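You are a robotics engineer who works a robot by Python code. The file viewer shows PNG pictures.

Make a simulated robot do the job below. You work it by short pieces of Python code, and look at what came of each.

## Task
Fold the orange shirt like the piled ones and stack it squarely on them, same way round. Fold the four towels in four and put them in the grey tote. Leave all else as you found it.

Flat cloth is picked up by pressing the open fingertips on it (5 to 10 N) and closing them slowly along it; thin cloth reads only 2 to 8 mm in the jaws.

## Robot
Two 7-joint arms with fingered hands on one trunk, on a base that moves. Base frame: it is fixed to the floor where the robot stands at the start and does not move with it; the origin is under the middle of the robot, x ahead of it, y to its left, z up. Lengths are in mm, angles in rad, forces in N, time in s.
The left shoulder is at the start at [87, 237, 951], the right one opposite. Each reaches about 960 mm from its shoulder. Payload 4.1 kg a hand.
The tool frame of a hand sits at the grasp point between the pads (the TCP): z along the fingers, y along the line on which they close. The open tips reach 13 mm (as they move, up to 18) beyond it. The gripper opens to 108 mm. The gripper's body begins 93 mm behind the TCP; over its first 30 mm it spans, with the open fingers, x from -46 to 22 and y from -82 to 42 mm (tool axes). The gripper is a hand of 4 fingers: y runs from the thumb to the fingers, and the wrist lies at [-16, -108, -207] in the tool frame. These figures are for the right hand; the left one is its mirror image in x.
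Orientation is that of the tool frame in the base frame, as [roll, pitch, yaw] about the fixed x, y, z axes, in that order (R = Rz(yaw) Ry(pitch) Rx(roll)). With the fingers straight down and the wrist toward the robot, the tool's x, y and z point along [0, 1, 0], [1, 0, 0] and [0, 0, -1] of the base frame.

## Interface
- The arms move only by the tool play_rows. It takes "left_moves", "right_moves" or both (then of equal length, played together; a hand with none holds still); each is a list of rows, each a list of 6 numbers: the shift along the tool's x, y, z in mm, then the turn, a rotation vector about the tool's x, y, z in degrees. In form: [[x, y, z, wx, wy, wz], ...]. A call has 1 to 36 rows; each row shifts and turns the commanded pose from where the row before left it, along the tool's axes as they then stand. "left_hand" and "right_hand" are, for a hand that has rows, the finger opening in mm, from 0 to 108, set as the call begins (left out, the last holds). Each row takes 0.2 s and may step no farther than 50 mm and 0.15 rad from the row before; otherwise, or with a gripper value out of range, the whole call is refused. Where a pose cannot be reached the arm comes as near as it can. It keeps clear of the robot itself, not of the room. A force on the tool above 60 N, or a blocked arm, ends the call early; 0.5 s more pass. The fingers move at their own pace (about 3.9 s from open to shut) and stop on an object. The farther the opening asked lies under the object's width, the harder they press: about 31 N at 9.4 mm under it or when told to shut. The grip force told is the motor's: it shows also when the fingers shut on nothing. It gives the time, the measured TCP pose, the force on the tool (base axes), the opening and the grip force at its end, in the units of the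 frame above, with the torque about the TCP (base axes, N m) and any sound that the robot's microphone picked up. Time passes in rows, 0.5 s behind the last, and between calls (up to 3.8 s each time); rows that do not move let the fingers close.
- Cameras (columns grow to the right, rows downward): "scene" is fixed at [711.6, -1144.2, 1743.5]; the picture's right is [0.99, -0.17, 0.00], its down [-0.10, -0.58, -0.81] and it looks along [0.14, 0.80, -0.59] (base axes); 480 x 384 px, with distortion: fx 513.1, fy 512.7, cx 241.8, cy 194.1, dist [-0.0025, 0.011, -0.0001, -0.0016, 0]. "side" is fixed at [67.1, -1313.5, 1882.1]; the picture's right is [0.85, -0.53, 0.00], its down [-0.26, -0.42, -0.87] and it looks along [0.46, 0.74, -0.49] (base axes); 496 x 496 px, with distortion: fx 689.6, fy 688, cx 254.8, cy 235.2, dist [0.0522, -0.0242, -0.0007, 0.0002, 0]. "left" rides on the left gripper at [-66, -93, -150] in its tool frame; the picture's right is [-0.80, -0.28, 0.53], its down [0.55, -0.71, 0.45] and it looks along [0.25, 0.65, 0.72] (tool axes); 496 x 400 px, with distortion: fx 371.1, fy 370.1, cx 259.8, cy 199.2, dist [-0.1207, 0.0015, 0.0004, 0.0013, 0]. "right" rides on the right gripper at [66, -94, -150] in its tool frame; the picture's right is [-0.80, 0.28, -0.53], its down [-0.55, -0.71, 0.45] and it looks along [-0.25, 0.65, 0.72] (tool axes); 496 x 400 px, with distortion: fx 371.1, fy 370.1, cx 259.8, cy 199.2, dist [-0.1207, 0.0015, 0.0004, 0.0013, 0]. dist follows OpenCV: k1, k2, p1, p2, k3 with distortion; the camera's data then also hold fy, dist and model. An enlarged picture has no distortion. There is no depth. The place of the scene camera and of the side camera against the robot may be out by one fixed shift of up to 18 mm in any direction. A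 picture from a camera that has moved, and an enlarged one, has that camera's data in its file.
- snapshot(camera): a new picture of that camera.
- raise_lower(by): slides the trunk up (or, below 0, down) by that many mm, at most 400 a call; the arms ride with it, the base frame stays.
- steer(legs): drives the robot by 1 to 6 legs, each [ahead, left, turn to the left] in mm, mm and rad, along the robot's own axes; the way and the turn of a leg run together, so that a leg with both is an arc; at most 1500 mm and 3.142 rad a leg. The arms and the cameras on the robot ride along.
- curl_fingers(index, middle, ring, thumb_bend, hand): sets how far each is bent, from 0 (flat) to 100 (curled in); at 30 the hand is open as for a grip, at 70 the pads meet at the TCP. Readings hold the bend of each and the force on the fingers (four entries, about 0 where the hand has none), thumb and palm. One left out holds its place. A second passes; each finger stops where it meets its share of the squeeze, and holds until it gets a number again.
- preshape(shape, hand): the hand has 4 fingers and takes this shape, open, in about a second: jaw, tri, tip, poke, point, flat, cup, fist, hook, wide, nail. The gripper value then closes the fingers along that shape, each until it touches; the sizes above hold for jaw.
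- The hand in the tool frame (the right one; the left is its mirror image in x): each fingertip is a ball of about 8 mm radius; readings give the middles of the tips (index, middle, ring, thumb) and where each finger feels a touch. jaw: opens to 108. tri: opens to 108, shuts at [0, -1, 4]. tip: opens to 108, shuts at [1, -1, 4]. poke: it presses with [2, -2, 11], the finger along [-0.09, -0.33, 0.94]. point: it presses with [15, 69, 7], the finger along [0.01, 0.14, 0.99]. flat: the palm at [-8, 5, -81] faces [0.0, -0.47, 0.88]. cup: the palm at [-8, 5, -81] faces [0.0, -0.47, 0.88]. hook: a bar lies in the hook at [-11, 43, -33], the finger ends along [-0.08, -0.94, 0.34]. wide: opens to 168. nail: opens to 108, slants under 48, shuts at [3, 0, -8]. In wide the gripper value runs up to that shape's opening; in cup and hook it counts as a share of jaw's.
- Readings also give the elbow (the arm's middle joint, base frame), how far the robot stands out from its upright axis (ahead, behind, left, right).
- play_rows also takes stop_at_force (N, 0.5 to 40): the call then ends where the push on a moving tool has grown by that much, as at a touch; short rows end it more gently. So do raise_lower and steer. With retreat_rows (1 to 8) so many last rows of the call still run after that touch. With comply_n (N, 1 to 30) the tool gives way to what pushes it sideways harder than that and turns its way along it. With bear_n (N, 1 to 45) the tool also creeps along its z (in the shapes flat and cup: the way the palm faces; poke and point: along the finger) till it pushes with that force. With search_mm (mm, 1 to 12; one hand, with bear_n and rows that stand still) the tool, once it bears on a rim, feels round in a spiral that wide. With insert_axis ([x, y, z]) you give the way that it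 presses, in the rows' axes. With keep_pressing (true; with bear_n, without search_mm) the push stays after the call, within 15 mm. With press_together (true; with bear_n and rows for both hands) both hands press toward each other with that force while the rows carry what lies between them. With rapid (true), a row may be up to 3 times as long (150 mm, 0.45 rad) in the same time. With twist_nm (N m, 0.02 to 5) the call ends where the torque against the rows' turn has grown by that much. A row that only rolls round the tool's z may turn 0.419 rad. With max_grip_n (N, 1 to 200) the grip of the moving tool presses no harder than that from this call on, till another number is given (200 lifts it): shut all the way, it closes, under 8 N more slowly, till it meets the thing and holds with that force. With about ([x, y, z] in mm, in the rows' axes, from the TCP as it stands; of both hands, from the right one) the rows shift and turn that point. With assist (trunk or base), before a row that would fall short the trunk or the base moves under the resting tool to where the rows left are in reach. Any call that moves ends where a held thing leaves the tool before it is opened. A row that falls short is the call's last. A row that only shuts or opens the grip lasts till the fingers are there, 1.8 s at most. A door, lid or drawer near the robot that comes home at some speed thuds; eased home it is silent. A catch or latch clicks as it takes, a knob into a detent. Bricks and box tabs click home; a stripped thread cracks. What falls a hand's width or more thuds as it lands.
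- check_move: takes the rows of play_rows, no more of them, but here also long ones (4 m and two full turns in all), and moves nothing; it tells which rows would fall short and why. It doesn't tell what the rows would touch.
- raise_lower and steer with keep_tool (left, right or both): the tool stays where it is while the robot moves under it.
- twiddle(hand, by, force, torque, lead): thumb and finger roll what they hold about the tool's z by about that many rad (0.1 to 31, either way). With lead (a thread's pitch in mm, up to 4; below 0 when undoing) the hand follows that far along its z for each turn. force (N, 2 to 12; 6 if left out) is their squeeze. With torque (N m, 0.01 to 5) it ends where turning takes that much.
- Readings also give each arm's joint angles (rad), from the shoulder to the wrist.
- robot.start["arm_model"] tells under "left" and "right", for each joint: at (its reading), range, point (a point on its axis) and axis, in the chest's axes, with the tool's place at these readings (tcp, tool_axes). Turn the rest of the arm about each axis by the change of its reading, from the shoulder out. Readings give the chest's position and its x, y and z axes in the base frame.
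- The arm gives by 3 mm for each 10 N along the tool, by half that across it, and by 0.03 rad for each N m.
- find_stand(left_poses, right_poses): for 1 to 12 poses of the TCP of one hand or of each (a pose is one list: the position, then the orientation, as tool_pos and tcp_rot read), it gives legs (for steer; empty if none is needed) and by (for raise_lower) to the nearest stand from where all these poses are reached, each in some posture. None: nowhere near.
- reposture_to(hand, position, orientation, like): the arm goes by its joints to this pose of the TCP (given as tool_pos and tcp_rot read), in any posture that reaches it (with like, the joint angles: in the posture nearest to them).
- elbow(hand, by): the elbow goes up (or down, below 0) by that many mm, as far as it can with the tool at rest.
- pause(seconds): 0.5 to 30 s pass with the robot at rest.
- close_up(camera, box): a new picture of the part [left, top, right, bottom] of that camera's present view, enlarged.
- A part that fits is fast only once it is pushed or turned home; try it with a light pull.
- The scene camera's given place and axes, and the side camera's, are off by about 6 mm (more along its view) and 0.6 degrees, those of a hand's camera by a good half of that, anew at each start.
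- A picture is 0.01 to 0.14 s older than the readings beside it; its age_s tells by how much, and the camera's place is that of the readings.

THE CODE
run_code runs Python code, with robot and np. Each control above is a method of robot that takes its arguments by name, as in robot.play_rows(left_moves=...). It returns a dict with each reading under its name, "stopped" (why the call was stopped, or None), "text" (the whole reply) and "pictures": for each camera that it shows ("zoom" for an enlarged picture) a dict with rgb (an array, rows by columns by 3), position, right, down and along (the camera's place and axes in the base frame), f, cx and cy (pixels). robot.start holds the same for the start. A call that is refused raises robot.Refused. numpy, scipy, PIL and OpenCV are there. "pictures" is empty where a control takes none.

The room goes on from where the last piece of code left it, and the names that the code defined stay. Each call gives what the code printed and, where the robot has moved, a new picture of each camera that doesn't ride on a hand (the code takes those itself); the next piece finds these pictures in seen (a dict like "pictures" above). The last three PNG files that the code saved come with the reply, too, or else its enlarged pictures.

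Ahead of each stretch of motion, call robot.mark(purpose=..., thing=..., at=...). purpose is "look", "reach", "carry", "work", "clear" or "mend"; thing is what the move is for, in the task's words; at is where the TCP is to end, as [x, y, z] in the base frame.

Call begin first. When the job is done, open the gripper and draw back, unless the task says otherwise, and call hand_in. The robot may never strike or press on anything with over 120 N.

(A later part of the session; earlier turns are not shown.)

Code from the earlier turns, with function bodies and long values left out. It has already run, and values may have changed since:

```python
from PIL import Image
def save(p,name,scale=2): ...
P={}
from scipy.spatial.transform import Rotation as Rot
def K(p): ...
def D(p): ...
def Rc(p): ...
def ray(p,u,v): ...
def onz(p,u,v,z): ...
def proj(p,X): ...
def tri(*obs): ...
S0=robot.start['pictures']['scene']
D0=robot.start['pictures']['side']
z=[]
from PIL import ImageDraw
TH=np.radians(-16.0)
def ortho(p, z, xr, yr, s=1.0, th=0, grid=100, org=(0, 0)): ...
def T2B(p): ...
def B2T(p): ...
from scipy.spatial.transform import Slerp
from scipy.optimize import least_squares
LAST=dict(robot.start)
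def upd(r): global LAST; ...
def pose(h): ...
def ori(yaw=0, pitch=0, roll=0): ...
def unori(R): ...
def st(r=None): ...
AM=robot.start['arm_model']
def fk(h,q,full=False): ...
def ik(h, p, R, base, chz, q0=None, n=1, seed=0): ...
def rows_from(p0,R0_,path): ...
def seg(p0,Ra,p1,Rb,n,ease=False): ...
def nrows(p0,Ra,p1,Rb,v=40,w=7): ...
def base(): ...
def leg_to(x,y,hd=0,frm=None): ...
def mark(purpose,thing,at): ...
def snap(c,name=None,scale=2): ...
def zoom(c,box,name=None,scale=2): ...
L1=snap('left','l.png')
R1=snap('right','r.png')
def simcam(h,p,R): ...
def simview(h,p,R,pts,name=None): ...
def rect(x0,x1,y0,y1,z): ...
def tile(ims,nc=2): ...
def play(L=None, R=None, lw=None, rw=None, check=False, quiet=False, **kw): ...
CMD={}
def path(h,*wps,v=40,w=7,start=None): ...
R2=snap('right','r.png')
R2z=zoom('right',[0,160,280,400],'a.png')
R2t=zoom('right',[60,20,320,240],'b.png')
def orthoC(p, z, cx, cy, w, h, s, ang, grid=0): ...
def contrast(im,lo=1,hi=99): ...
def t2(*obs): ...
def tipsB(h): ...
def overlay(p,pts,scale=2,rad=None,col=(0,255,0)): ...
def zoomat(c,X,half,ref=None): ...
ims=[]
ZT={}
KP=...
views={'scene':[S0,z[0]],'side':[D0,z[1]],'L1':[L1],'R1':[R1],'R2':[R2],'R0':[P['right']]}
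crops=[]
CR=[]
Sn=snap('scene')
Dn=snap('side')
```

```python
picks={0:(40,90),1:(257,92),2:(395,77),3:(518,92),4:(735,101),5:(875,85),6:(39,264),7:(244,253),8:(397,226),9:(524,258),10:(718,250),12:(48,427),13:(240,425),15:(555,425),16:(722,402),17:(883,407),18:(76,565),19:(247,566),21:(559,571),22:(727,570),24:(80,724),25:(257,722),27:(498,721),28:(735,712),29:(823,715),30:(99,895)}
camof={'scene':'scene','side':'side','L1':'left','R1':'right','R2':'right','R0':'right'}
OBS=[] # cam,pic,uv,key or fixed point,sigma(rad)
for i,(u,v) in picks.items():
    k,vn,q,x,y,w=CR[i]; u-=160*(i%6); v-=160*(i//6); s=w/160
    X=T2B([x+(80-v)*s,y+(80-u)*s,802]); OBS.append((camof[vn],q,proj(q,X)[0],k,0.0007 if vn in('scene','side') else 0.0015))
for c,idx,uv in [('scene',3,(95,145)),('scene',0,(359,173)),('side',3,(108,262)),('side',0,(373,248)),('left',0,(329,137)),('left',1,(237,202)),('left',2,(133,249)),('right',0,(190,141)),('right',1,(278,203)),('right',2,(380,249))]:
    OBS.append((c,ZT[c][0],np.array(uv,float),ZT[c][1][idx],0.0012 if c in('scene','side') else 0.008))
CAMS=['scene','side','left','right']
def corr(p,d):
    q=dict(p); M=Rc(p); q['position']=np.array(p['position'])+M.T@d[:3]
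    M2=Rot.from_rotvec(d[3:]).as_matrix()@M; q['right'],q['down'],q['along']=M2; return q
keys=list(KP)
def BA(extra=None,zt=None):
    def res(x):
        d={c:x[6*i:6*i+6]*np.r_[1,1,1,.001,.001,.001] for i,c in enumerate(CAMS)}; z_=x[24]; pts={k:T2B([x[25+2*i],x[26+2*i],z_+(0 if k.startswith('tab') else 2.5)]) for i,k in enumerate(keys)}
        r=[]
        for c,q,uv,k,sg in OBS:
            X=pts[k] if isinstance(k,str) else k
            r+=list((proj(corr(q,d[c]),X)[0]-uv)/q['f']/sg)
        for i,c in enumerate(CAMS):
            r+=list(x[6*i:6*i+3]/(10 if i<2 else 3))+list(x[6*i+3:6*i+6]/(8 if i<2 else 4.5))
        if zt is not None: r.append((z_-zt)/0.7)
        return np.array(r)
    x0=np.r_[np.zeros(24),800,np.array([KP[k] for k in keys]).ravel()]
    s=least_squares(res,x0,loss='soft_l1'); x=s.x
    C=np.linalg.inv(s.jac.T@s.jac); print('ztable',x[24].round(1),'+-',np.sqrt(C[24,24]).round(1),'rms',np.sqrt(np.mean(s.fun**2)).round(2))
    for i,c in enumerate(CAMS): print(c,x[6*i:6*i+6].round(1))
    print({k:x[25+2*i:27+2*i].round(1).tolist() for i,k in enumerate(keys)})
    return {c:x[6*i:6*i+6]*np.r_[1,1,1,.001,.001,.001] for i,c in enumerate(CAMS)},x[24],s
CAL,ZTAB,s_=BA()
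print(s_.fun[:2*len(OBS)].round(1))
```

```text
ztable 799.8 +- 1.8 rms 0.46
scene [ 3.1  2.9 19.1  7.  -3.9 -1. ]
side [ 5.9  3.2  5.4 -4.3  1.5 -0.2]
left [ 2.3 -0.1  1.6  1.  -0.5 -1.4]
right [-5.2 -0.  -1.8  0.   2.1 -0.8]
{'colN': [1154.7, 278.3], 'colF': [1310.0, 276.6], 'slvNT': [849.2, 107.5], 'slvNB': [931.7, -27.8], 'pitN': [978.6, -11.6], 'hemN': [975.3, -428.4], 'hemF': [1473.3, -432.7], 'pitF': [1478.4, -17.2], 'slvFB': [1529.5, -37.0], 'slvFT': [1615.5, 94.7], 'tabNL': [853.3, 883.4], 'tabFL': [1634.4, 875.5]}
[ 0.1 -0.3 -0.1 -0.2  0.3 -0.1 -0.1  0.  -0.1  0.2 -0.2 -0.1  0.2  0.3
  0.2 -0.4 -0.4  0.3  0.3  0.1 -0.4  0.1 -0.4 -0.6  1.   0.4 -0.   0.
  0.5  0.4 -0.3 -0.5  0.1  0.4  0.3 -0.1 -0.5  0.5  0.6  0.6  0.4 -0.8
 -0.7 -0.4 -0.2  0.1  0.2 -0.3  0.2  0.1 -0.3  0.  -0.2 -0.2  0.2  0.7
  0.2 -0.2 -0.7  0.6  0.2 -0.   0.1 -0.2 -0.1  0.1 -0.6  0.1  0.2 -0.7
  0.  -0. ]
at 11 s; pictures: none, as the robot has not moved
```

```python
_snap,_zoom=snap,zoom
def snap(c,name=None,scale=2): return corr(_snap(c,name,scale),CAL[c])
def zoom(c,box,name=None,scale=2): return corr(_zoom(c,box,name,scale),CAL[c])
R1c,R2c,L1c=corr(R1,CAL['right']),corr(R2,CAL['right']),corr(L1,CAL['left']); R2zc=corr(R2z,CAL['right']);R2tc=corr(R2t,CAL['right'])
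S0c,D0c=corr(S0,CAL['scene']),corr(D0,CAL['side'])
# pile height from the side picture's edge and the right picture
for zt in (810,820,830,840,850):
    print(zt,'side edge',[B2T(onz(D0c,u,v,zt)).round()[:2].tolist() for u,v in((430,495.5),(495,480))],'R2 edge',[B2T(onz(R2zc,u/2,v/2,zt)).round()[:2].tolist() for u,v in((2,288),(90,175))],'collar',np.linalg.norm(onz(R2zc,734/2,368/2,zt)-onz(R2zc,686/2,619/2,zt)).round(1), 'R1 far edge',[B2T(onz(R1c,u/2,v/2,zt)).round()[:2].tolist() for u,v in((641,733),(760,795))],'R2 far',[B2T(onz(R2zc,u/2,v/2,zt)).round()[:2].tolist() for u,v in((360,125),(680,235))])
RG={h:np.array(AM[h]['range']) for h in AM}
def feas(h,poses,base,chz,q0=None,verbose=False):
    q=np.array(q0 if q0 is not None else AM[h]['at']); errs=[];mg=[];Q=[]
    for p,o in poses:
        e,q=ik(h,p,o if isinstance(o,Rot) else ori(*o),base,chz,q); errs.append(round(float(e))); m=np.minimum(q-RG[h][:,0],RG[h][:,1]-q); mg.append(round(float(m.min()),2));Q.append(q)
        if verbose: print(p,o,round(e,1),q.round(2))
    return errs,mg,Q
def flip(y): return [((1087,y,900),(0,0)),((1087,y,812),(0,0)),((1050,y,1000),(0,10)),((950,y,1200),(0,20)),((860,y,1370),(0,30)),((1010,y,1215),(0,20)),((1250,y,990),(0,10)),((1410,y,815),(0,0))]
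for bx in (540,580,620):
  for chz in (1150,1243,1330):
    print(bx,chz,feas('left',flip(225),(bx,-92,0),chz)[:2])
```

```text
810 side edge [[990.0, -468.0], [1127.0, -468.0]] R2 edge [[1053.0, -478.0], [1119.0, -483.0]] collar 149.2 R1 far edge [[1197.0, -648.0], [1198.0, -825.0]] R2 far [[1200.0, -587.0], [1207.0, -791.0]]
820 side edge [[985.0, -476.0], [1121.0, -475.0]] R2 edge [[1050.0, -480.0], [1115.0, -485.0]] collar 146.7 R1 far edge [[1193.0, -641.0], [1194.0, -814.0]] R2 far [[1194.0, -587.0], [1201.0, -788.0]]
830 side edge [[980.0, -483.0], [1114.0, -483.0]] R2 edge [[1047.0, -482.0], [1111.0, -487.0]] collar 144.3 R1 far edge [[1189.0, -633.0], [1189.0, -804.0]] R2 far [[1189.0, -587.0], [1196.0, -785.0]]
840 side edge [[974.0, -490.0], [1108.0, -490.0]] R2 edge [[1044.0, -484.0], [1107.0, -489.0]] collar 141.8 R1 far edge [[1184.0, -625.0], [1185.0, -793.0]] R2 far [[1183.0, -588.0], [1190.0, -782.0]]
850 side edge [[969.0, -497.0], [1101.0, -497.0]] R2 edge [[1041.0, -486.0], [1103.0, -491.0]] collar 139.4 R1 far edge [[1180.0, -618.0], [1180.0, -783.0]] R2 far [[1178.0, -588.0], [1184.0, -779.0]]
540 1150 ([0, 0, 0, 0, 0, 0, 0, 9], [0.45, 0.5, 0.23, 0.17, 0.3, 0.3, 0.39, 0.03])
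540 1243 ([0, 0, 0, 0, 0, 0, 71, 300], [0.51, 0.36, 0.22, 0.03, 0.16, 0.2, 0.03, 0.03])
540 1330 ([0, 0, 0, 20, 21, 0, 129, 360], [0.37, 0.24, 0.28, 0.03, 0.03, 0.1, 0.03, 0.03])
580 1150 ([0, 0, 0, 0, 0, 0, 0, 0], [0.33, 0.38, 0.13, 0.11, 0.2, 0.24, 0.44, 0.03])
580 1243 ([0, 0, 0, 16, 0, 0, 45, 273], [0.38, 0.32, 0.11, 0.03, 0.13, 0.03, 0.03, 0.03])
580 1330 ([0, 0, 0, 38, 29, 7, 105, 335], [0.32, 0.18, 0.17, 0.03, 0.03, 0.03, 0.03, 0.03])
620 1150 ([0, 0, 0, 0, 0, 0, 0, 0], [0.21, 0.27, 0.03, 0.06, 0.12, 0.18, 0.45, 0.07])
620 1243 ([0, 0, 3, 33, 0, 2, 22, 246], [0.27, 0.27, 0.03, 0.03, 0.12, 0.03, 0.03, 0.03])
620 1330 ([0, 0, 0, 55, 33, 26, 84, 310], [0.28, 0.12, 0.06, 0.03, 0.03, 0.03, 0.03, 0.03])
at 11 s; pictures: none, as the robot has not moved
```

```python
def ony(p,u,v,y):
    o,d=ray(p,u,v);o=B2T(o);d=B2T(d); return o+d*(y-o[1])/d[1]
Sc=snap('scene');Dc=snap('side')
for nm,u,v in(('bracket',122,275),('chest mid top',68,122),('chest mid bot',82,238)):
    print(nm,[ony(Sc,u,v,y).round() for y in(-123,0,100)])
print('chest corners side',[ony(Dc,u,v,-123-150).round() for u,v in((195,215),(110,365),(190,355))])
zoom('scene',[0,200,230,384],'a.png')
```

```text
bracket [array([ 655., -123.,  916.]), array([600.,  -0., 785.]), array([555., 100., 679.])]
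chest mid top [array([ 611., -123., 1292.]), array([ 548.,    0., 1222.]), array([ 497.,  100., 1164.])]
chest mid bot [array([ 584., -123., 1017.]), array([517.,  -0., 902.]), array([463., 100., 809.])]
chest corners side [array([ 605., -273., 1362.]), array([ 443., -273., 1090.]), array([ 583., -273., 1080.])]
at 11 s; pictures: a.png
```

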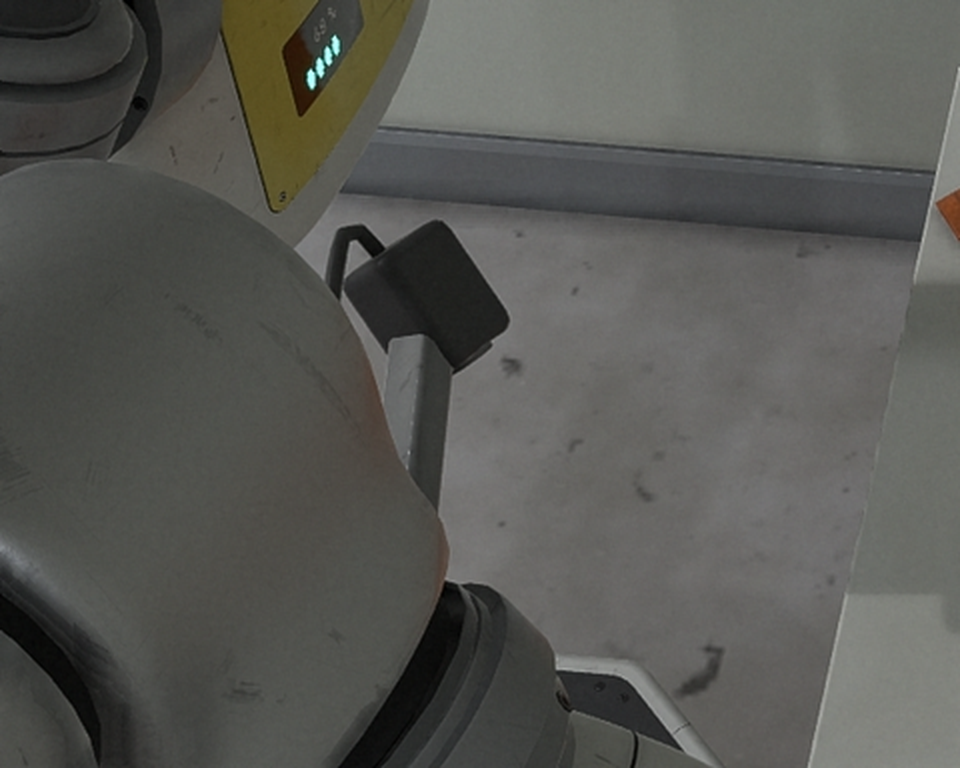

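```python
mark('reach','orange shirt',[1088,-95,850])
r=robot.steer(legs=[leg_to(605,-95,0)]); st(r)
r=robot.raise_lower(by=1150-LAST['chest position'][2]); st(r)
R3=snap('right'); R3z=zoom('right',[0,130,320,400],'a.png')
pl=path('left',((1092,217,900),(0,0)),((1092,217,850),(0,0)))
pr=path('right',((1085,-430,930),(0,0)),((1085,-408,850),(0,0)))
play(pl,pr,check=True)
```

```text
t 13.0 stopped None []
  left [1064.7  232.9 1250.3] [ 0.1 -0.1  0. ] F [ 0.9  0.5 -0.4] w 107.7 gf 0.1 elb [ 793.  503. 1317.]
  right [1057.4 -665.6 1273.2] [-12.4   0.2   0.1] F [-0.8  0.5  0.5] w 108.0 gf 0.0 elb [ 619. -674. 1418.]
  base [604.9 -99.1] -0.0 chest [ 606.2  -98.7 1243. ]
t 14.7 stopped None []
  left [1065.4  232.5 1157.2] [ 0.1 -0.2  0. ] F [-0.2 -0.6  0.4] w 107.7 gf 0.2 elb [ 793.  503. 1224.]
  right [1057.8 -665.3 1180.2] [-12.4   0.2   0.1] F [-1.1 -1.   0.2] w 108.0 gf 0.0 elb [ 619. -674. 1325.]
  base [604.8 -99.1] -0.0 chest [ 606.4  -98.7 1149.4]
every row is in reach
left fingertips at the last pose, as now bent (base frame): [[1166.0, -117.0, 847.0], [1172.0, -99.0, 847.0], [1177.0, -82.0, 851.0], [1053.0, -68.0, 849.0]]
right fingertips at the last pose, as now bent (base frame): [[991.0, -700.0, 846.0], [987.0, -718.0, 846.0], [982.0, -736.0, 850.0], [869.0, -681.0, 848.0]]
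at 15 s; pictures: scene, side, a.png
```

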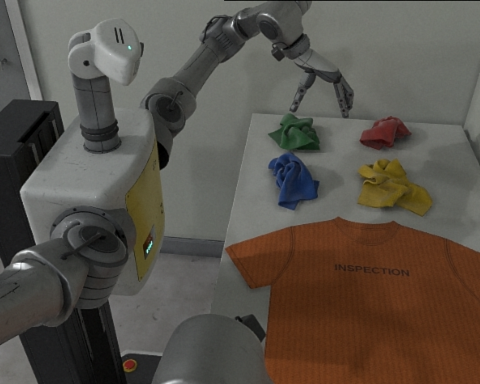

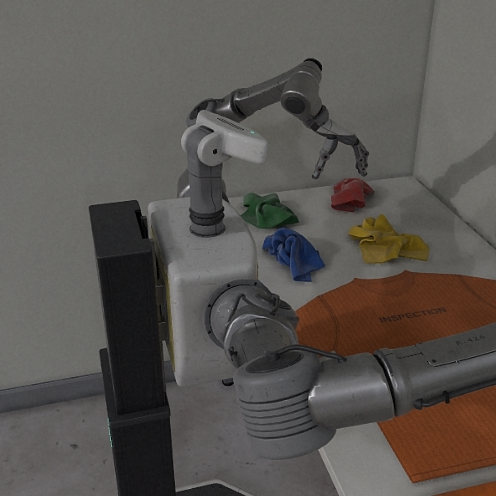

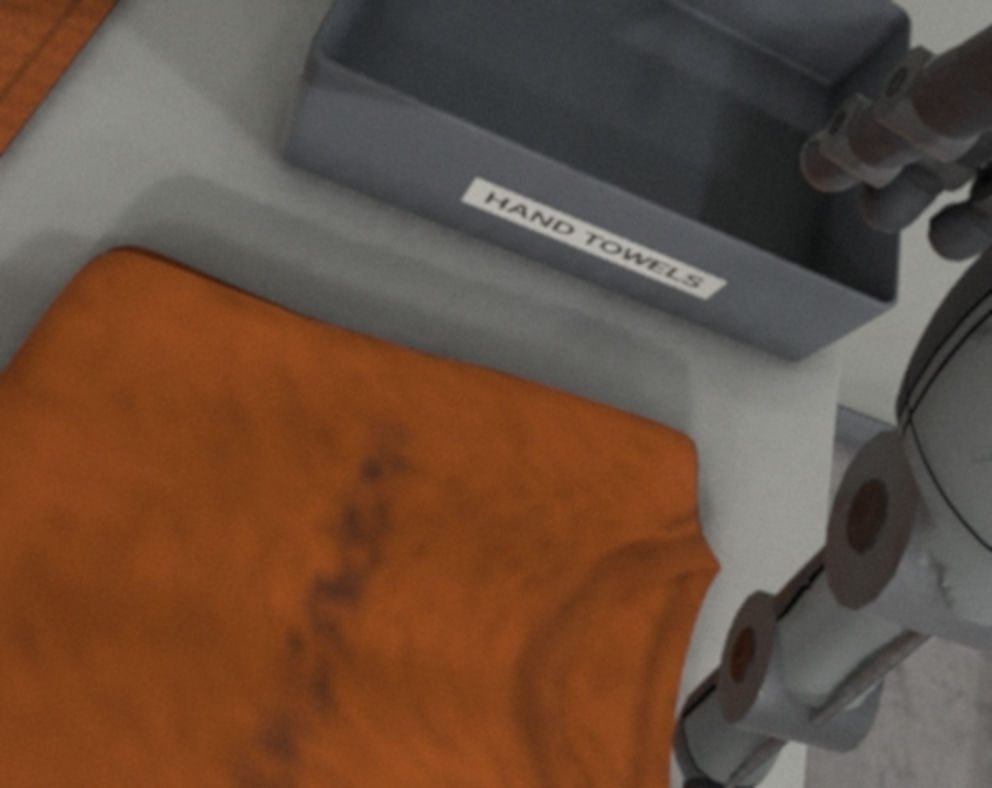

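```python
print('collar pt',t2((R2zc,734,368),(R3z,719,568)),'shoulder',t2((R2zc,711,258),(R3z,694,442)),'corner',t2((R2zc,190,60),(R3z,115,248)))
print('tote rimNR',t2((R2tc,790,657),(R3z,893,302)),'baseNR',t2((R2tc,695,735),(R3z,795,360)),'baseNL',t2((R2tc,142,495),(R3z,284,158)),'rimNL',t2((R2tc,172,372),(R3z,312,52)),'rimFR',t2((R2tc,828,365),(R3z,910,15)))
from scipy.interpolate import PchipInterpolator
def toR(o): return o if isinstance(o,Rot) else ori(*o)
def curve(h,wps,n=None,v=40,w=7,start=None,ease=0.4,ts=None):
    p,R=start or CMD.get(h) or pose(h); Ps=[np.array(p,float)];Rs=[R]
    for q,o in wps:
        Ps.append(np.array(q,float)); Rs.append(Rs[-1] if o is None else toR(o))
    Ps=np.array(Ps)
    d=[max(np.linalg.norm(Ps[i+1]-Ps[i])/v,np.degrees((Rs[i].inv()*Rs[i+1]).magnitude())/w,1e-3) for i in range(len(Ps)-1)]
    tot=sum(d); t=np.r_[0,np.cumsum(d)]/tot if ts is None else np.array(ts,float)
    t[-1]=1.0
    f=PchipInterpolator(t,Ps); sl=Slerp(t,Rot.concatenate(Rs))
    def gen(n):
        u=np.arange(1,n+1)/n; u=np.clip((1-ease)*u+ease*(0.5-0.5*np.cos(np.pi*u)),0,1)
        return [(f(x),sl(x)) for x in u]
    def ok(o):
        r=np.array(rows_from(p,R,o)); return np.linalg.norm(r[:,:3],axis=1).max()<49 and np.linalg.norm(r[:,3:],axis=1).max()<8.4
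    if n is None:
        n=int(max(1,np.ceil(tot)))
        while not ok(gen(n)): n+=1
    return gen(n)
def both(wl,wr,n=None,**k):
    n=n or max(len(curve('left',wl,**k)),len(curve('right',wr,**k)))
    return curve('left',wl,n=n,**k),curve('right',wr,n=n,**k)
pl,pr=both([((1092,217,835),(0,0))],[((1082,-435,960),(0,0)),((1085,-408,835),(0,0))])
print(len(pl))
r=play(pl,pr,lw=50,rw=50)
print(LAST['left_fingertips'],LAST['right_fingertips'])
a=snap('left');b=snap('right'); tile([Image.fromarray(a['rgb']),Image.fromarray(b['rgb'])]).save('a.png')
```

```text
collar pt (array([1124.1, -839.6,  823.3]), [1.5, 1.5]) shoulder (array([1187.3, -807.5,  830.6]), [0.7, 0.7]) corner (array([1189.1, -497.1,  830.9]), [0.7, 0.7])
tote rimNR (array([1284.8, -893.8,  906.3]), [2.0, 2.0]) baseNR (array([1285.7, -894.3,  792.2]), [1.6, 1.6]) baseNL (array([1265.1, -543.9,  833.7]), [1.0, 1.0]) rimNL (array([1252.5, -542.4,  949.5]), [1.1, 1.1]) rimFR (array([1551.5, -902.1,  902.1]), [0.7, 0.7])
12
t 18.3 stopped None []
  left [1092.   217.6  835.7] [-0.   0.1 -0. ] F [ 0.   0.  -0.5] w 49.2 gf 0.1 elb [ 781.  501. 1063.]
  right [1084.5 -408.2  835.7] [-0.1 -0.1 -0.1] F [-0.5  0.6 -0.4] w 50.0 gf 0.2 elb [ 821. -697. 1160.]
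  base [604.8 -99.1] -0.0 chest [ 607.2  -98.1 1150.2]
[[-9.0, 32.9, 3.6], [10.2, 33.0, 4.1], [26.9, 33.8, -0.2], [2.8, -32.9, 2.7]] [[8.6, 32.6, 3.4], [-9.5, 33.1, 4.0], [-27.0, 32.6, 0.8], [-3.0, -32.9, 2.9]]
at 18 s; pictures: scene, side, a.png
```

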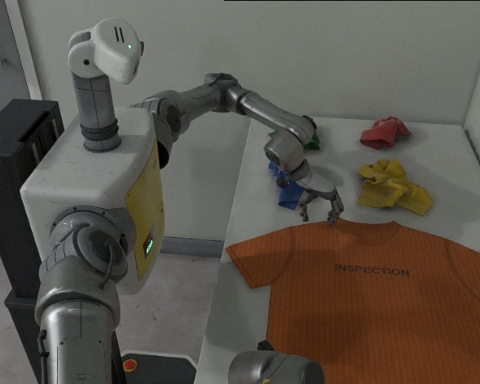

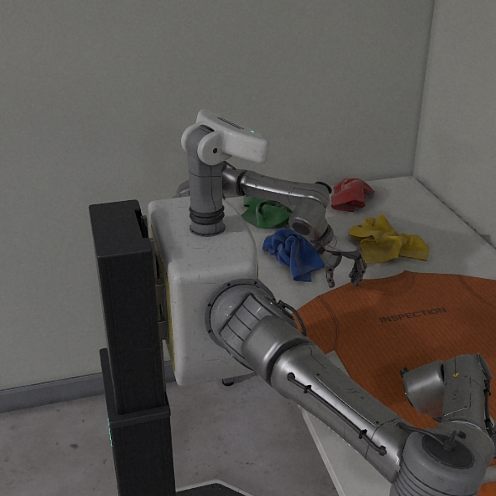

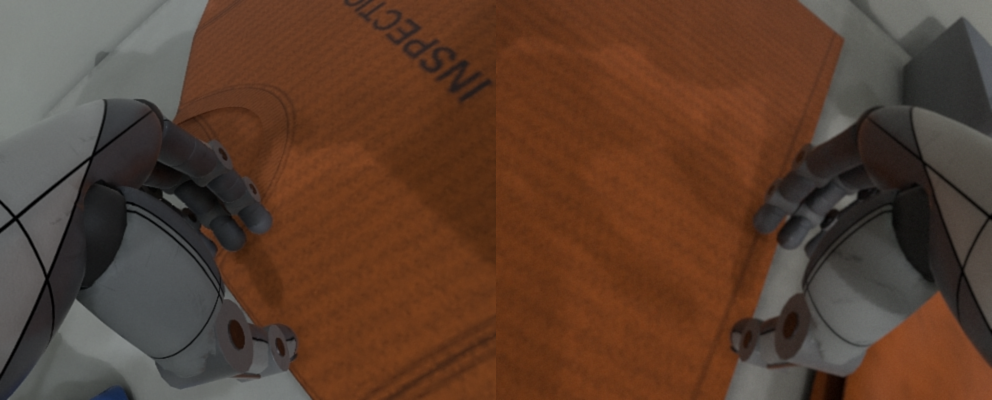

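```python
Z6=[0,0,0,0,0,0]
def hands_args(hs,rows,w=None):
    a={}
    for h in hs:
        a[h+'_moves']=rows
        if w is not None: a[h+'_hand']=w
    return a
def fing():
    for h in('left','right'): print(' ',h,'ff',LAST[h+'_finger forces'],'tips',LAST[h+'_fingertips'])
BOTH=('left','right')
r=robot.play_rows(**hands_args(BOTH,[[0,0,9,0,0,0],[0,0,5,0,0,0]]+[Z6]*6),bear_n=7); st(r); fing(); print(r['text'][:300])
```

```text
t 20.4 stopped None []
  left [1092.7  217.3  814.2] [ 0.1  0.2 -0.1] F [-0.6  1.   7.6] w 48.8 gf 0.2 elb [ 780.  497. 1050.]
  right [1085.2 -408.8  814.2] [ 0.   0.3 -0.1] F [-2.1 -0.3  7.5] w 49.6 gf 0.0 elb [ 823. -695. 1146.]
  base [604.8 -99.1] -0.0 chest [ 605.9  -98.3 1150.3]
  left ff [0.0, 0.0, 0.1, 0.1, 0.0, 0.1] tips [[-6.9, 32.8, 3.6], [10.2, 33.0, 4.1], [26.9, 33.8, -0.2], [3.2, -33.0, 4.2]]
  right ff [0.1, 0.0, 0.0, 0.0, 0.0, 0.2] tips [[9.0, 32.0, 5.1], [-10.2, 32.1, 3.9], [-27.0, 32.6, 0.8], [-3.0, -32.9, 2.9]]
time: 20.4
left_tool_pos: [1110.3, -92.3, 814.2]
left_tcp_rot: [3.138, 0.002, 1.293]
left_contact_force: [-0.3, 1.1, 7.6]
left_mean force: [0.17, 0.79, 5.08]
left_ft_torque: [-0.08, 0.04, 0.09]
left_gripper_width: 48.8
left_finger_force: 0.2
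left_shape: jaw
left_bend: [51.0, 52.0, 51.0, 54.0]
left_f
at 20 s; pictures: scene, side
```

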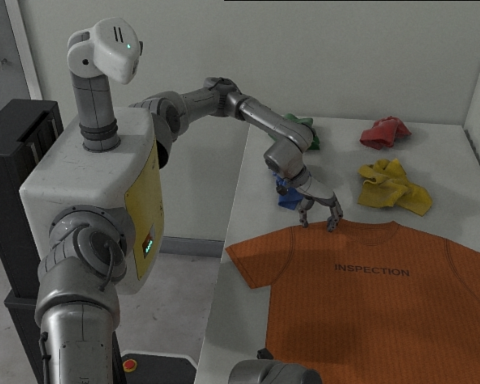

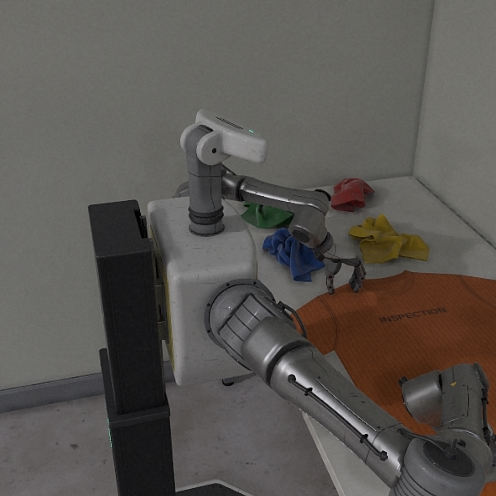

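```python
r=robot.play_rows(**hands_args(BOTH,[Z6]*10,0),bear_n=7); st(r); fing()
def handviews(name='a.png',hs=BOTH):
    ims=[]
    for h in hs:
        ims.append(Image.fromarray(snap(h)['rgb']))
    for h in hs:
        ims.append(Image.fromarray(zoom(h,[150,190,350,350] if h=='left' else [170,190,370,350])['rgb']))
    tile(ims).save(name)
handviews()
```

```text
t 25.1 stopped None []
  left [1092.5  217.8  814.8] [-0.   0.2 -0.1] F [-1.3 -0.3  6.7] w 0.0 gf 31.4 elb [ 780.  498. 1051.]
  right [1084.5 -408.   814.9] [ 0. -0. -0.] F [-1.5  1.1  7.3] w 0.0 gf 31.3 elb [ 823. -695. 1146.]
  base [604.8 -99.1] -0.0 chest [ 605.9  -98.  1150.2]
  left ff [0.1, 0.0, 0.0, 0.0, 0.0, 0.0] tips [[-9.3, 3.5, 5.0], [5.9, 6.8, 4.5], [26.5, 0.2, 0.8], [-1.2, -10.9, 3.0]]
  right ff [0.0, 0.0, 0.0, 0.1, 0.1, 0.0] tips [[10.4, 2.4, 5.3], [-6.9, 4.4, 4.7], [-26.4, 0.4, 0.6], [0.5, -9.6, 4.2]]
at 25 s; pictures: scene, side, a.png
```

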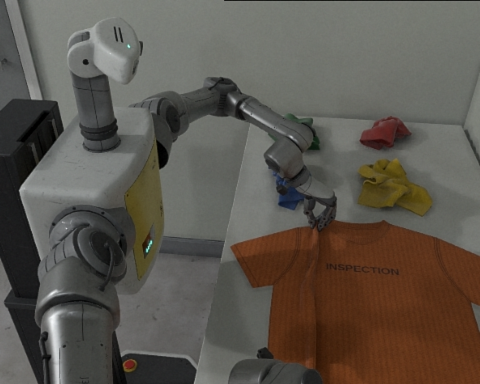

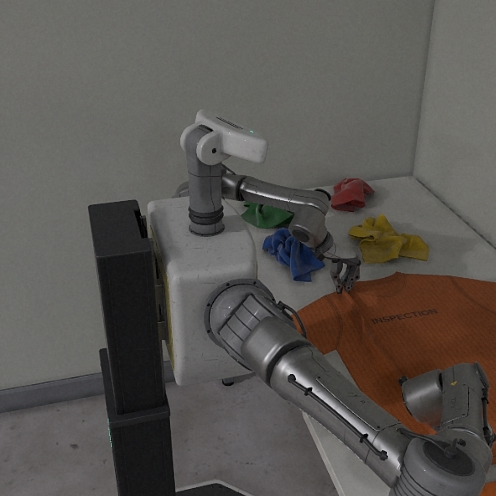

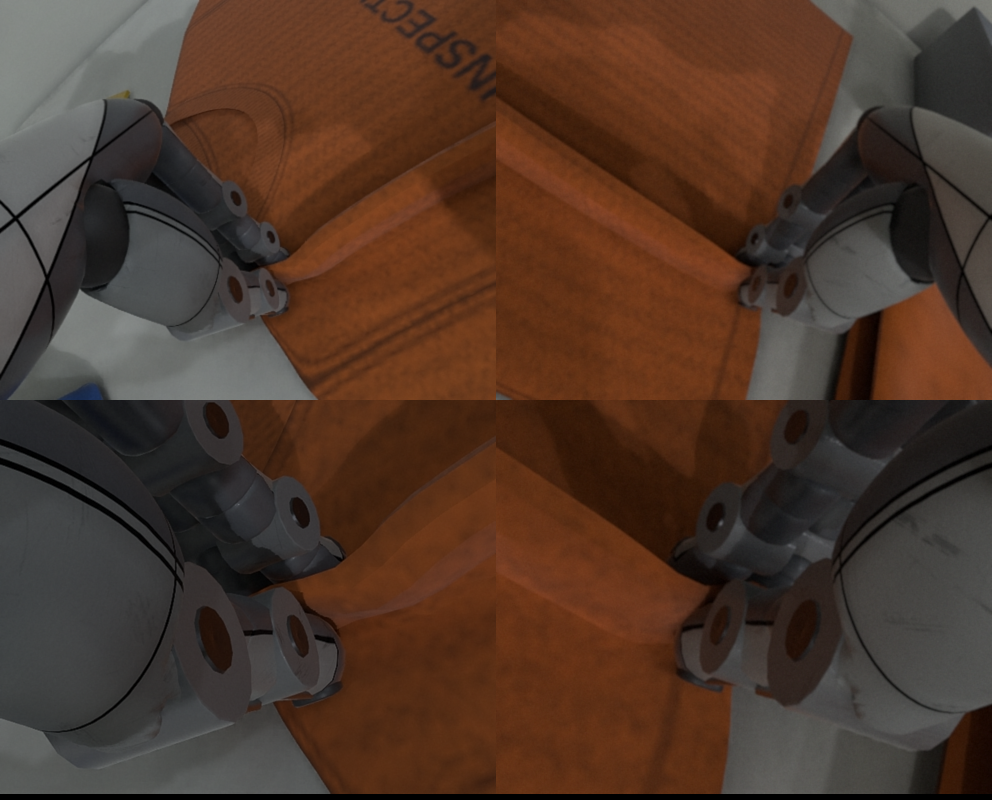

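```python
YL,YR=217.5,-408
def fl(y,dx=0,y2=None):
    return [((1075+dx,y,960),(0,8)),((1000+dx,y,1150),(0,18)),((850+dx,y,1365),(0,30)),((900+dx,y,1315),(0,28)),((1020+dx,y,1210),(0,22)),((1255+dx,y,985),(0,10)),((1410+dx,y,825),(0,0))]
pl=path('left',*fl(YL),v=49);pr=path('right',*fl(YR),v=49); print(len(pl))
play(pl,pr,check=True)
mark('work','orange shirt: turn face down, first side folded',[1410,-95,820])
pl,pr=both([((1085,YL,880),(0,3)),((1072,YL,965),(0,8))],[((1078,YR,880),(0,3)),((1068,YR,965),(0,8))],v=25)
r=play(pl,pr); handviews(); zoom('side',[296,296,496,496],'b.png')
```

```text
32
every row is in reach
left fingertips at the last pose, as now bent (base frame): [[1416.0, -190.0, 816.0], [1423.0, -176.0, 816.0], [1423.0, -154.0, 820.0], [1404.0, -177.0, 817.0]]
right fingertips at the last pose, as now bent (base frame): [[1248.0, -772.0, 817.0], [1245.0, -789.0, 817.0], [1235.0, -807.0, 821.0], [1233.0, -777.0, 818.0]]
t 27.0 stopped None []
  left [1072.2  216.7  962.3] [ 0.2  8.1 -0.1] F [ 0.  -1.2  0. ] w 0.0 gf 30.8 elb [ 760.  517. 1155.]
  right [1068.1 -408.1  961.9] [ 0.3  8.2 -0.2] F [-0.8  0.7  1. ] w 0.0 gf 31.1 elb [ 770. -703. 1241.]
  base [604.8 -99.1] -0.0 chest [ 606.4  -98.  1154.1]
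at 28 s; pictures: scene, side, a.png, b.png
```

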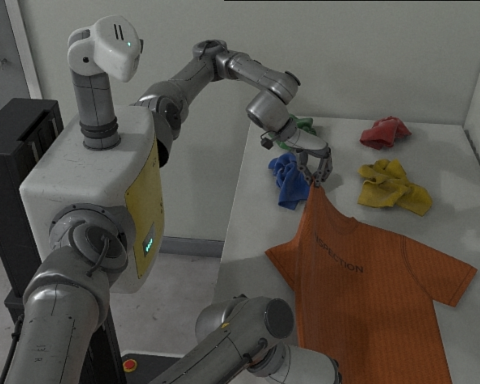

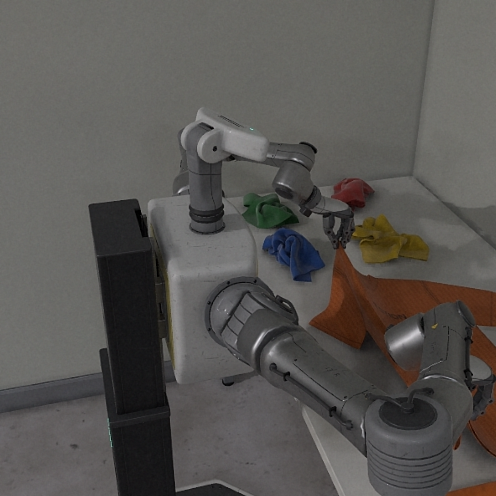

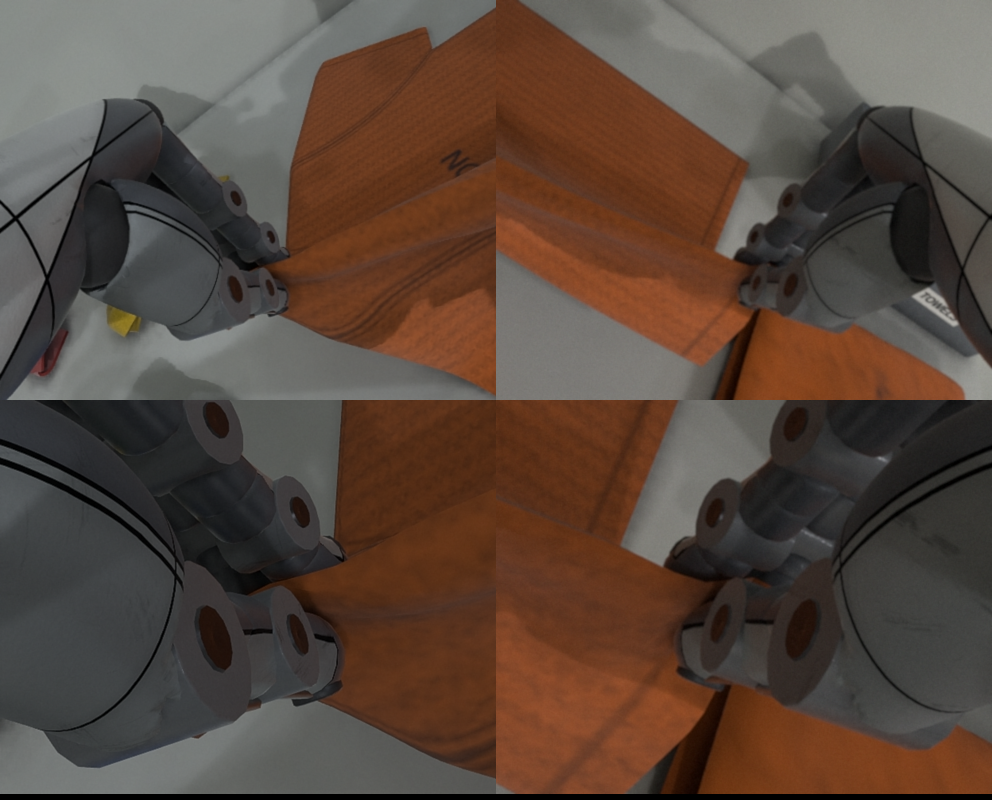

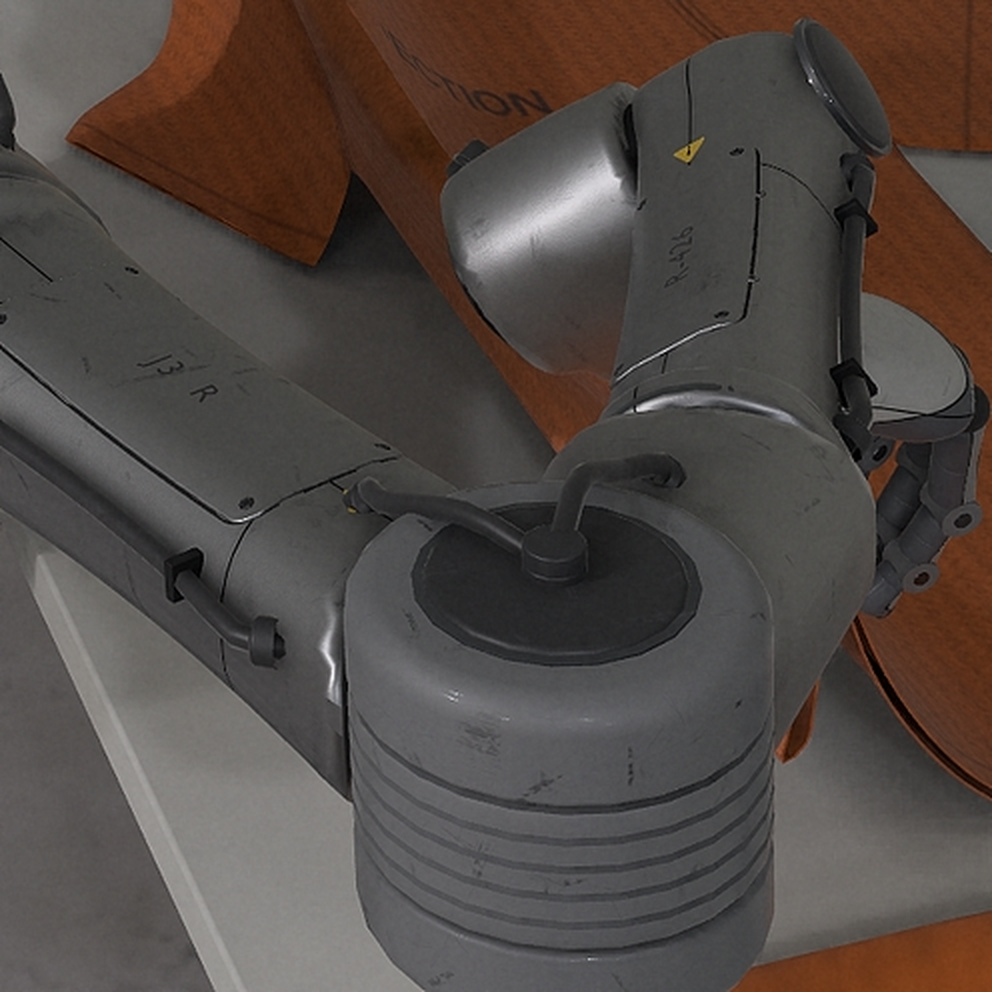

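```python
def two(wps,yl,yr): return [((x,yl,z),o) for (x,z),o in wps],[((x,yr,z),o) for (x,z),o in wps]
pl,pr=both(*two([((1010,1150),(0,16)),((920,1300),(0,24)),((865,1375),(0,28))],YL,YR),v=30)
print(len(pl)); r=play(pl,pr); handviews()
```

```text
16
t 31.6 stopped None []
  left [ 866.4  217.1 1375.6] [-0.4 27.7  0.5] F [-0.4 -1.4 -1.7] w 0.0 gf 31.2 elb [ 682.  494. 1305.]
  right [ 866.4 -407.2 1375.7] [-0.2 27.8  0.2] F [-2.6  1.3 -1.1] w 0.0 gf 30.7 elb [ 550. -660. 1309.]
  base [604.8 -99.1] -0.0 chest [ 605.   -98.  1153.3]
at 33 s; pictures: scene, side, a.png
```

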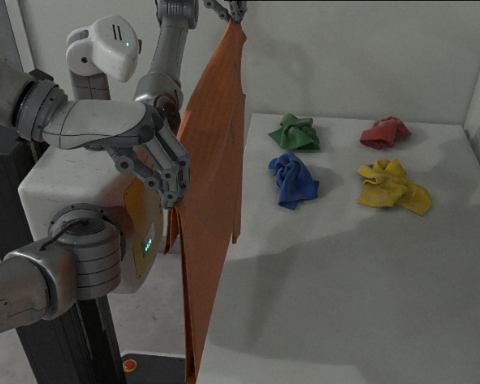

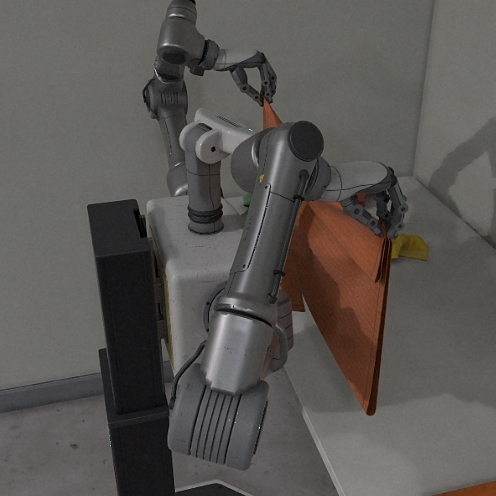

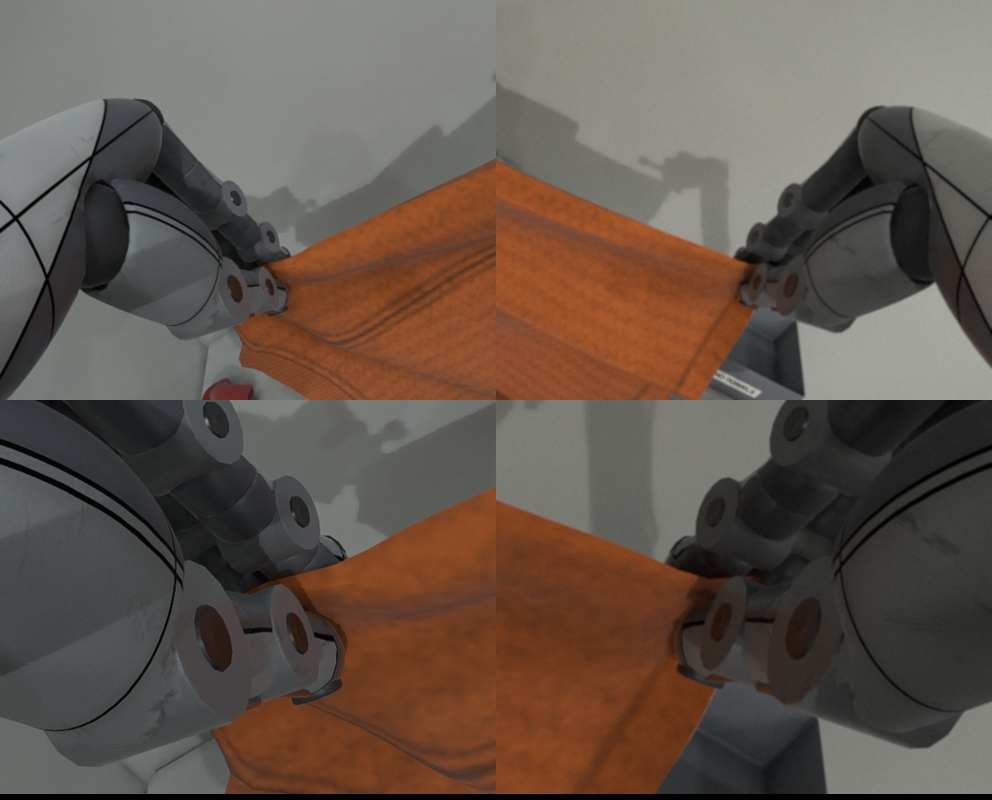

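```python
print(ony(seen['scene'] and corr(seen['scene'],CAL['scene']),236,243,100))
pl,pr=both(*two([((915,1330),(0,26)),((1030,1225),(0,22)),((1150,1105),(0,16))],YL-3,YR-3),v=26)
print(len(pl)); r=play(pl,pr)
zoom('scene',[170,90,420,290],'a.png')
```

```text
[880.71571053 100.         832.11147512]
16
t 37.4 stopped None []
  left [1150.5  212.5 1105.7] [ 0.  16.2 -0. ] F [-0.  -1.7 -0.6] w 0.0 gf 30.5 elb [ 748.  425. 1401.]
  right [1149.4 -413.1 1104.9] [ 0.1 16.  -0.2] F [-1.7  0.5 -2.5] w 0.0 gf 31.5 elb [ 786. -693. 1265.]
  base [604.8 -99.1] -0.0 chest [ 607.   -98.5 1154. ]
at 38 s; pictures: scene, side, a.png
```

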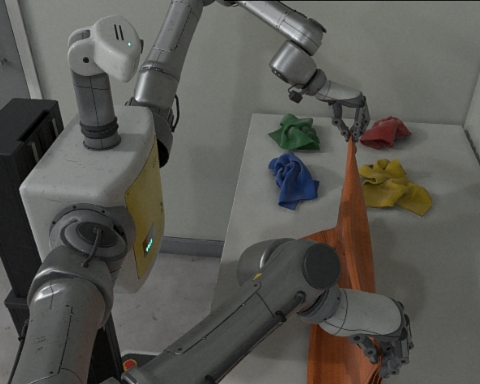

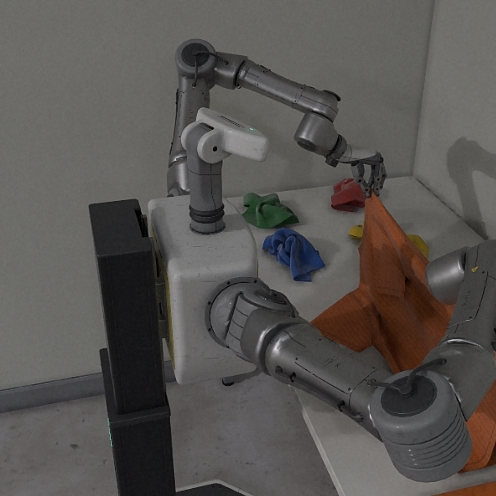

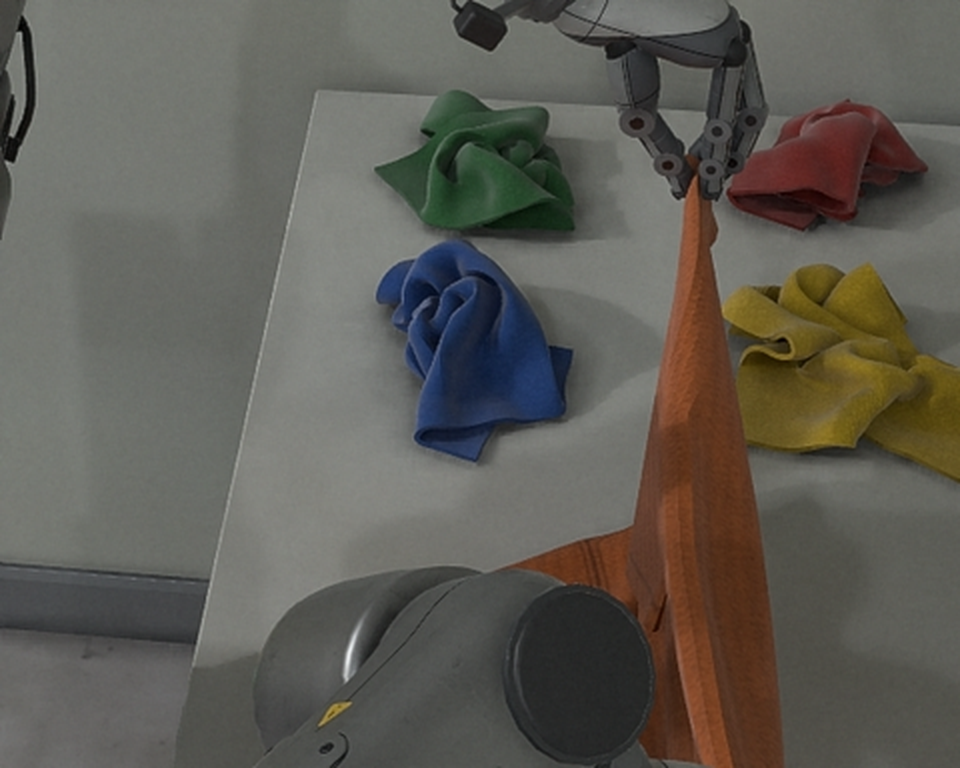

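```python
pl,pr=both(*two([((1280,990),(0,10)),((1375,890),(0,4)),((1412,840),(0,0)),((1432,824),(0,-2))],YL-4,YR-5),v=24)
r=play(pl,pr,check=True)
if 'every row' in r['text']:
    r=play(pl,pr); handviews()
```

```text
left hand would fall short: row 9, 10, 11, 12, 13, 14, 15, 16, 17 (row 9: joint 1, 2 at its end (1 is at the shoulder); short by 26.0 mm and 0.017 rad; another posture of the arm reaches the last pose; with assist the robot looks for a place from which the rows are in reach)
left fingertips at the last pose, as now bent (base frame): [[1435.0, -201.0, 818.0], [1442.0, -186.0, 817.0], [1443.0, -164.0, 822.0], [1424.0, -188.0, 819.0]]
right fingertips at the last pose, as now bent (base frame): [[1268.0, -783.0, 819.0], [1264.0, -800.0, 819.0], [1255.0, -818.0, 823.0], [1254.0, -789.0, 820.0]]
at 39 s; pictures: scene, side
```

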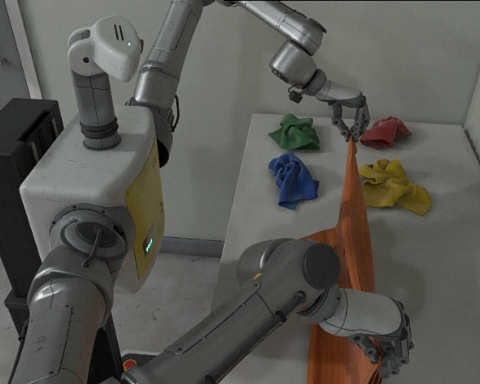

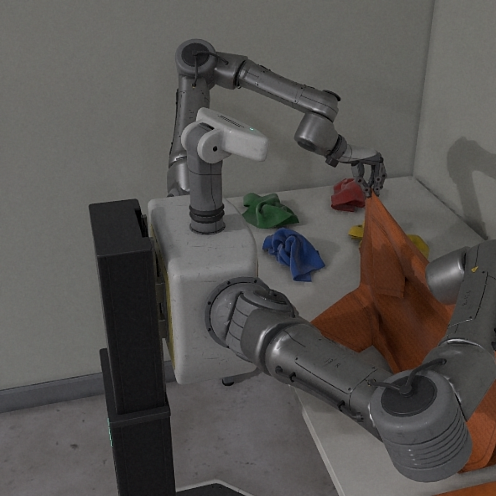

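```python
print(LAST['left_joint angles'],LAST['right_joint angles'])
r=robot.elbow(hand='left',by=-130); st(r); print(LAST['left_joint angles'])
pl,pr=both(*two([((1280,990),(0,10)),((1375,890),(0,4)),((1412,840),(0,0)),((1432,824),(0,-2))],YL-4,YR-5),v=24)
r=play(pl,pr,check=True)
if 'every row' in r['text']:
    r=play(pl,pr); handviews()
```

```text
[-0.33, 2.292, 0.475, 2.112, -1.822, 0.66, -1.95] [1.189, 1.695, -0.801, 2.208, -1.927, 1.124, -2.143]
t 40.8 stopped None []
  left [1150.9  213.  1105.5] [ 0.  16.2 -0.1] F [-0.5 -0.9 -1.3] w 0.0 gf 30.6 elb [ 763.  473. 1319.]
  right [1150.5 -412.7 1104.7] [ 0.1 16.  -0.3] F [-1.7  1.  -1.4] w 0.0 gf 31.1 elb [ 787. -693. 1265.]
  base [604.8 -99.1] -0.0 chest [ 607.1  -98.4 1154.2]
[-1.117, 2.105, 1.389, 2.087, -1.908, 0.935, -2.087]
left hand would fall short: row 9, 10, 11, 12, 13, 14, 15, 16, 17 (row 9: joint 1, 2 at its end (1 is at the shoulder); short by 26.0 mm and 0.017 rad; another posture of the arm reaches the last pose; with assist the robot looks for a place from which the rows are in reach)
left fingertips at the last pose, as now bent (base frame): [[1435.0, -200.0, 818.0], [1442.0, -186.0, 818.0], [1442.0, -164.0, 822.0], [1424.0, -188.0, 819.0]]
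right fingertips at the last pose, as now bent (base frame): [[1267.0, -783.0, 819.0], [1263.0, -799.0, 819.0], [1254.0, -817.0, 823.0], [1253.0, -788.0, 820.0]]
at 41 s; pictures: scene, side
```

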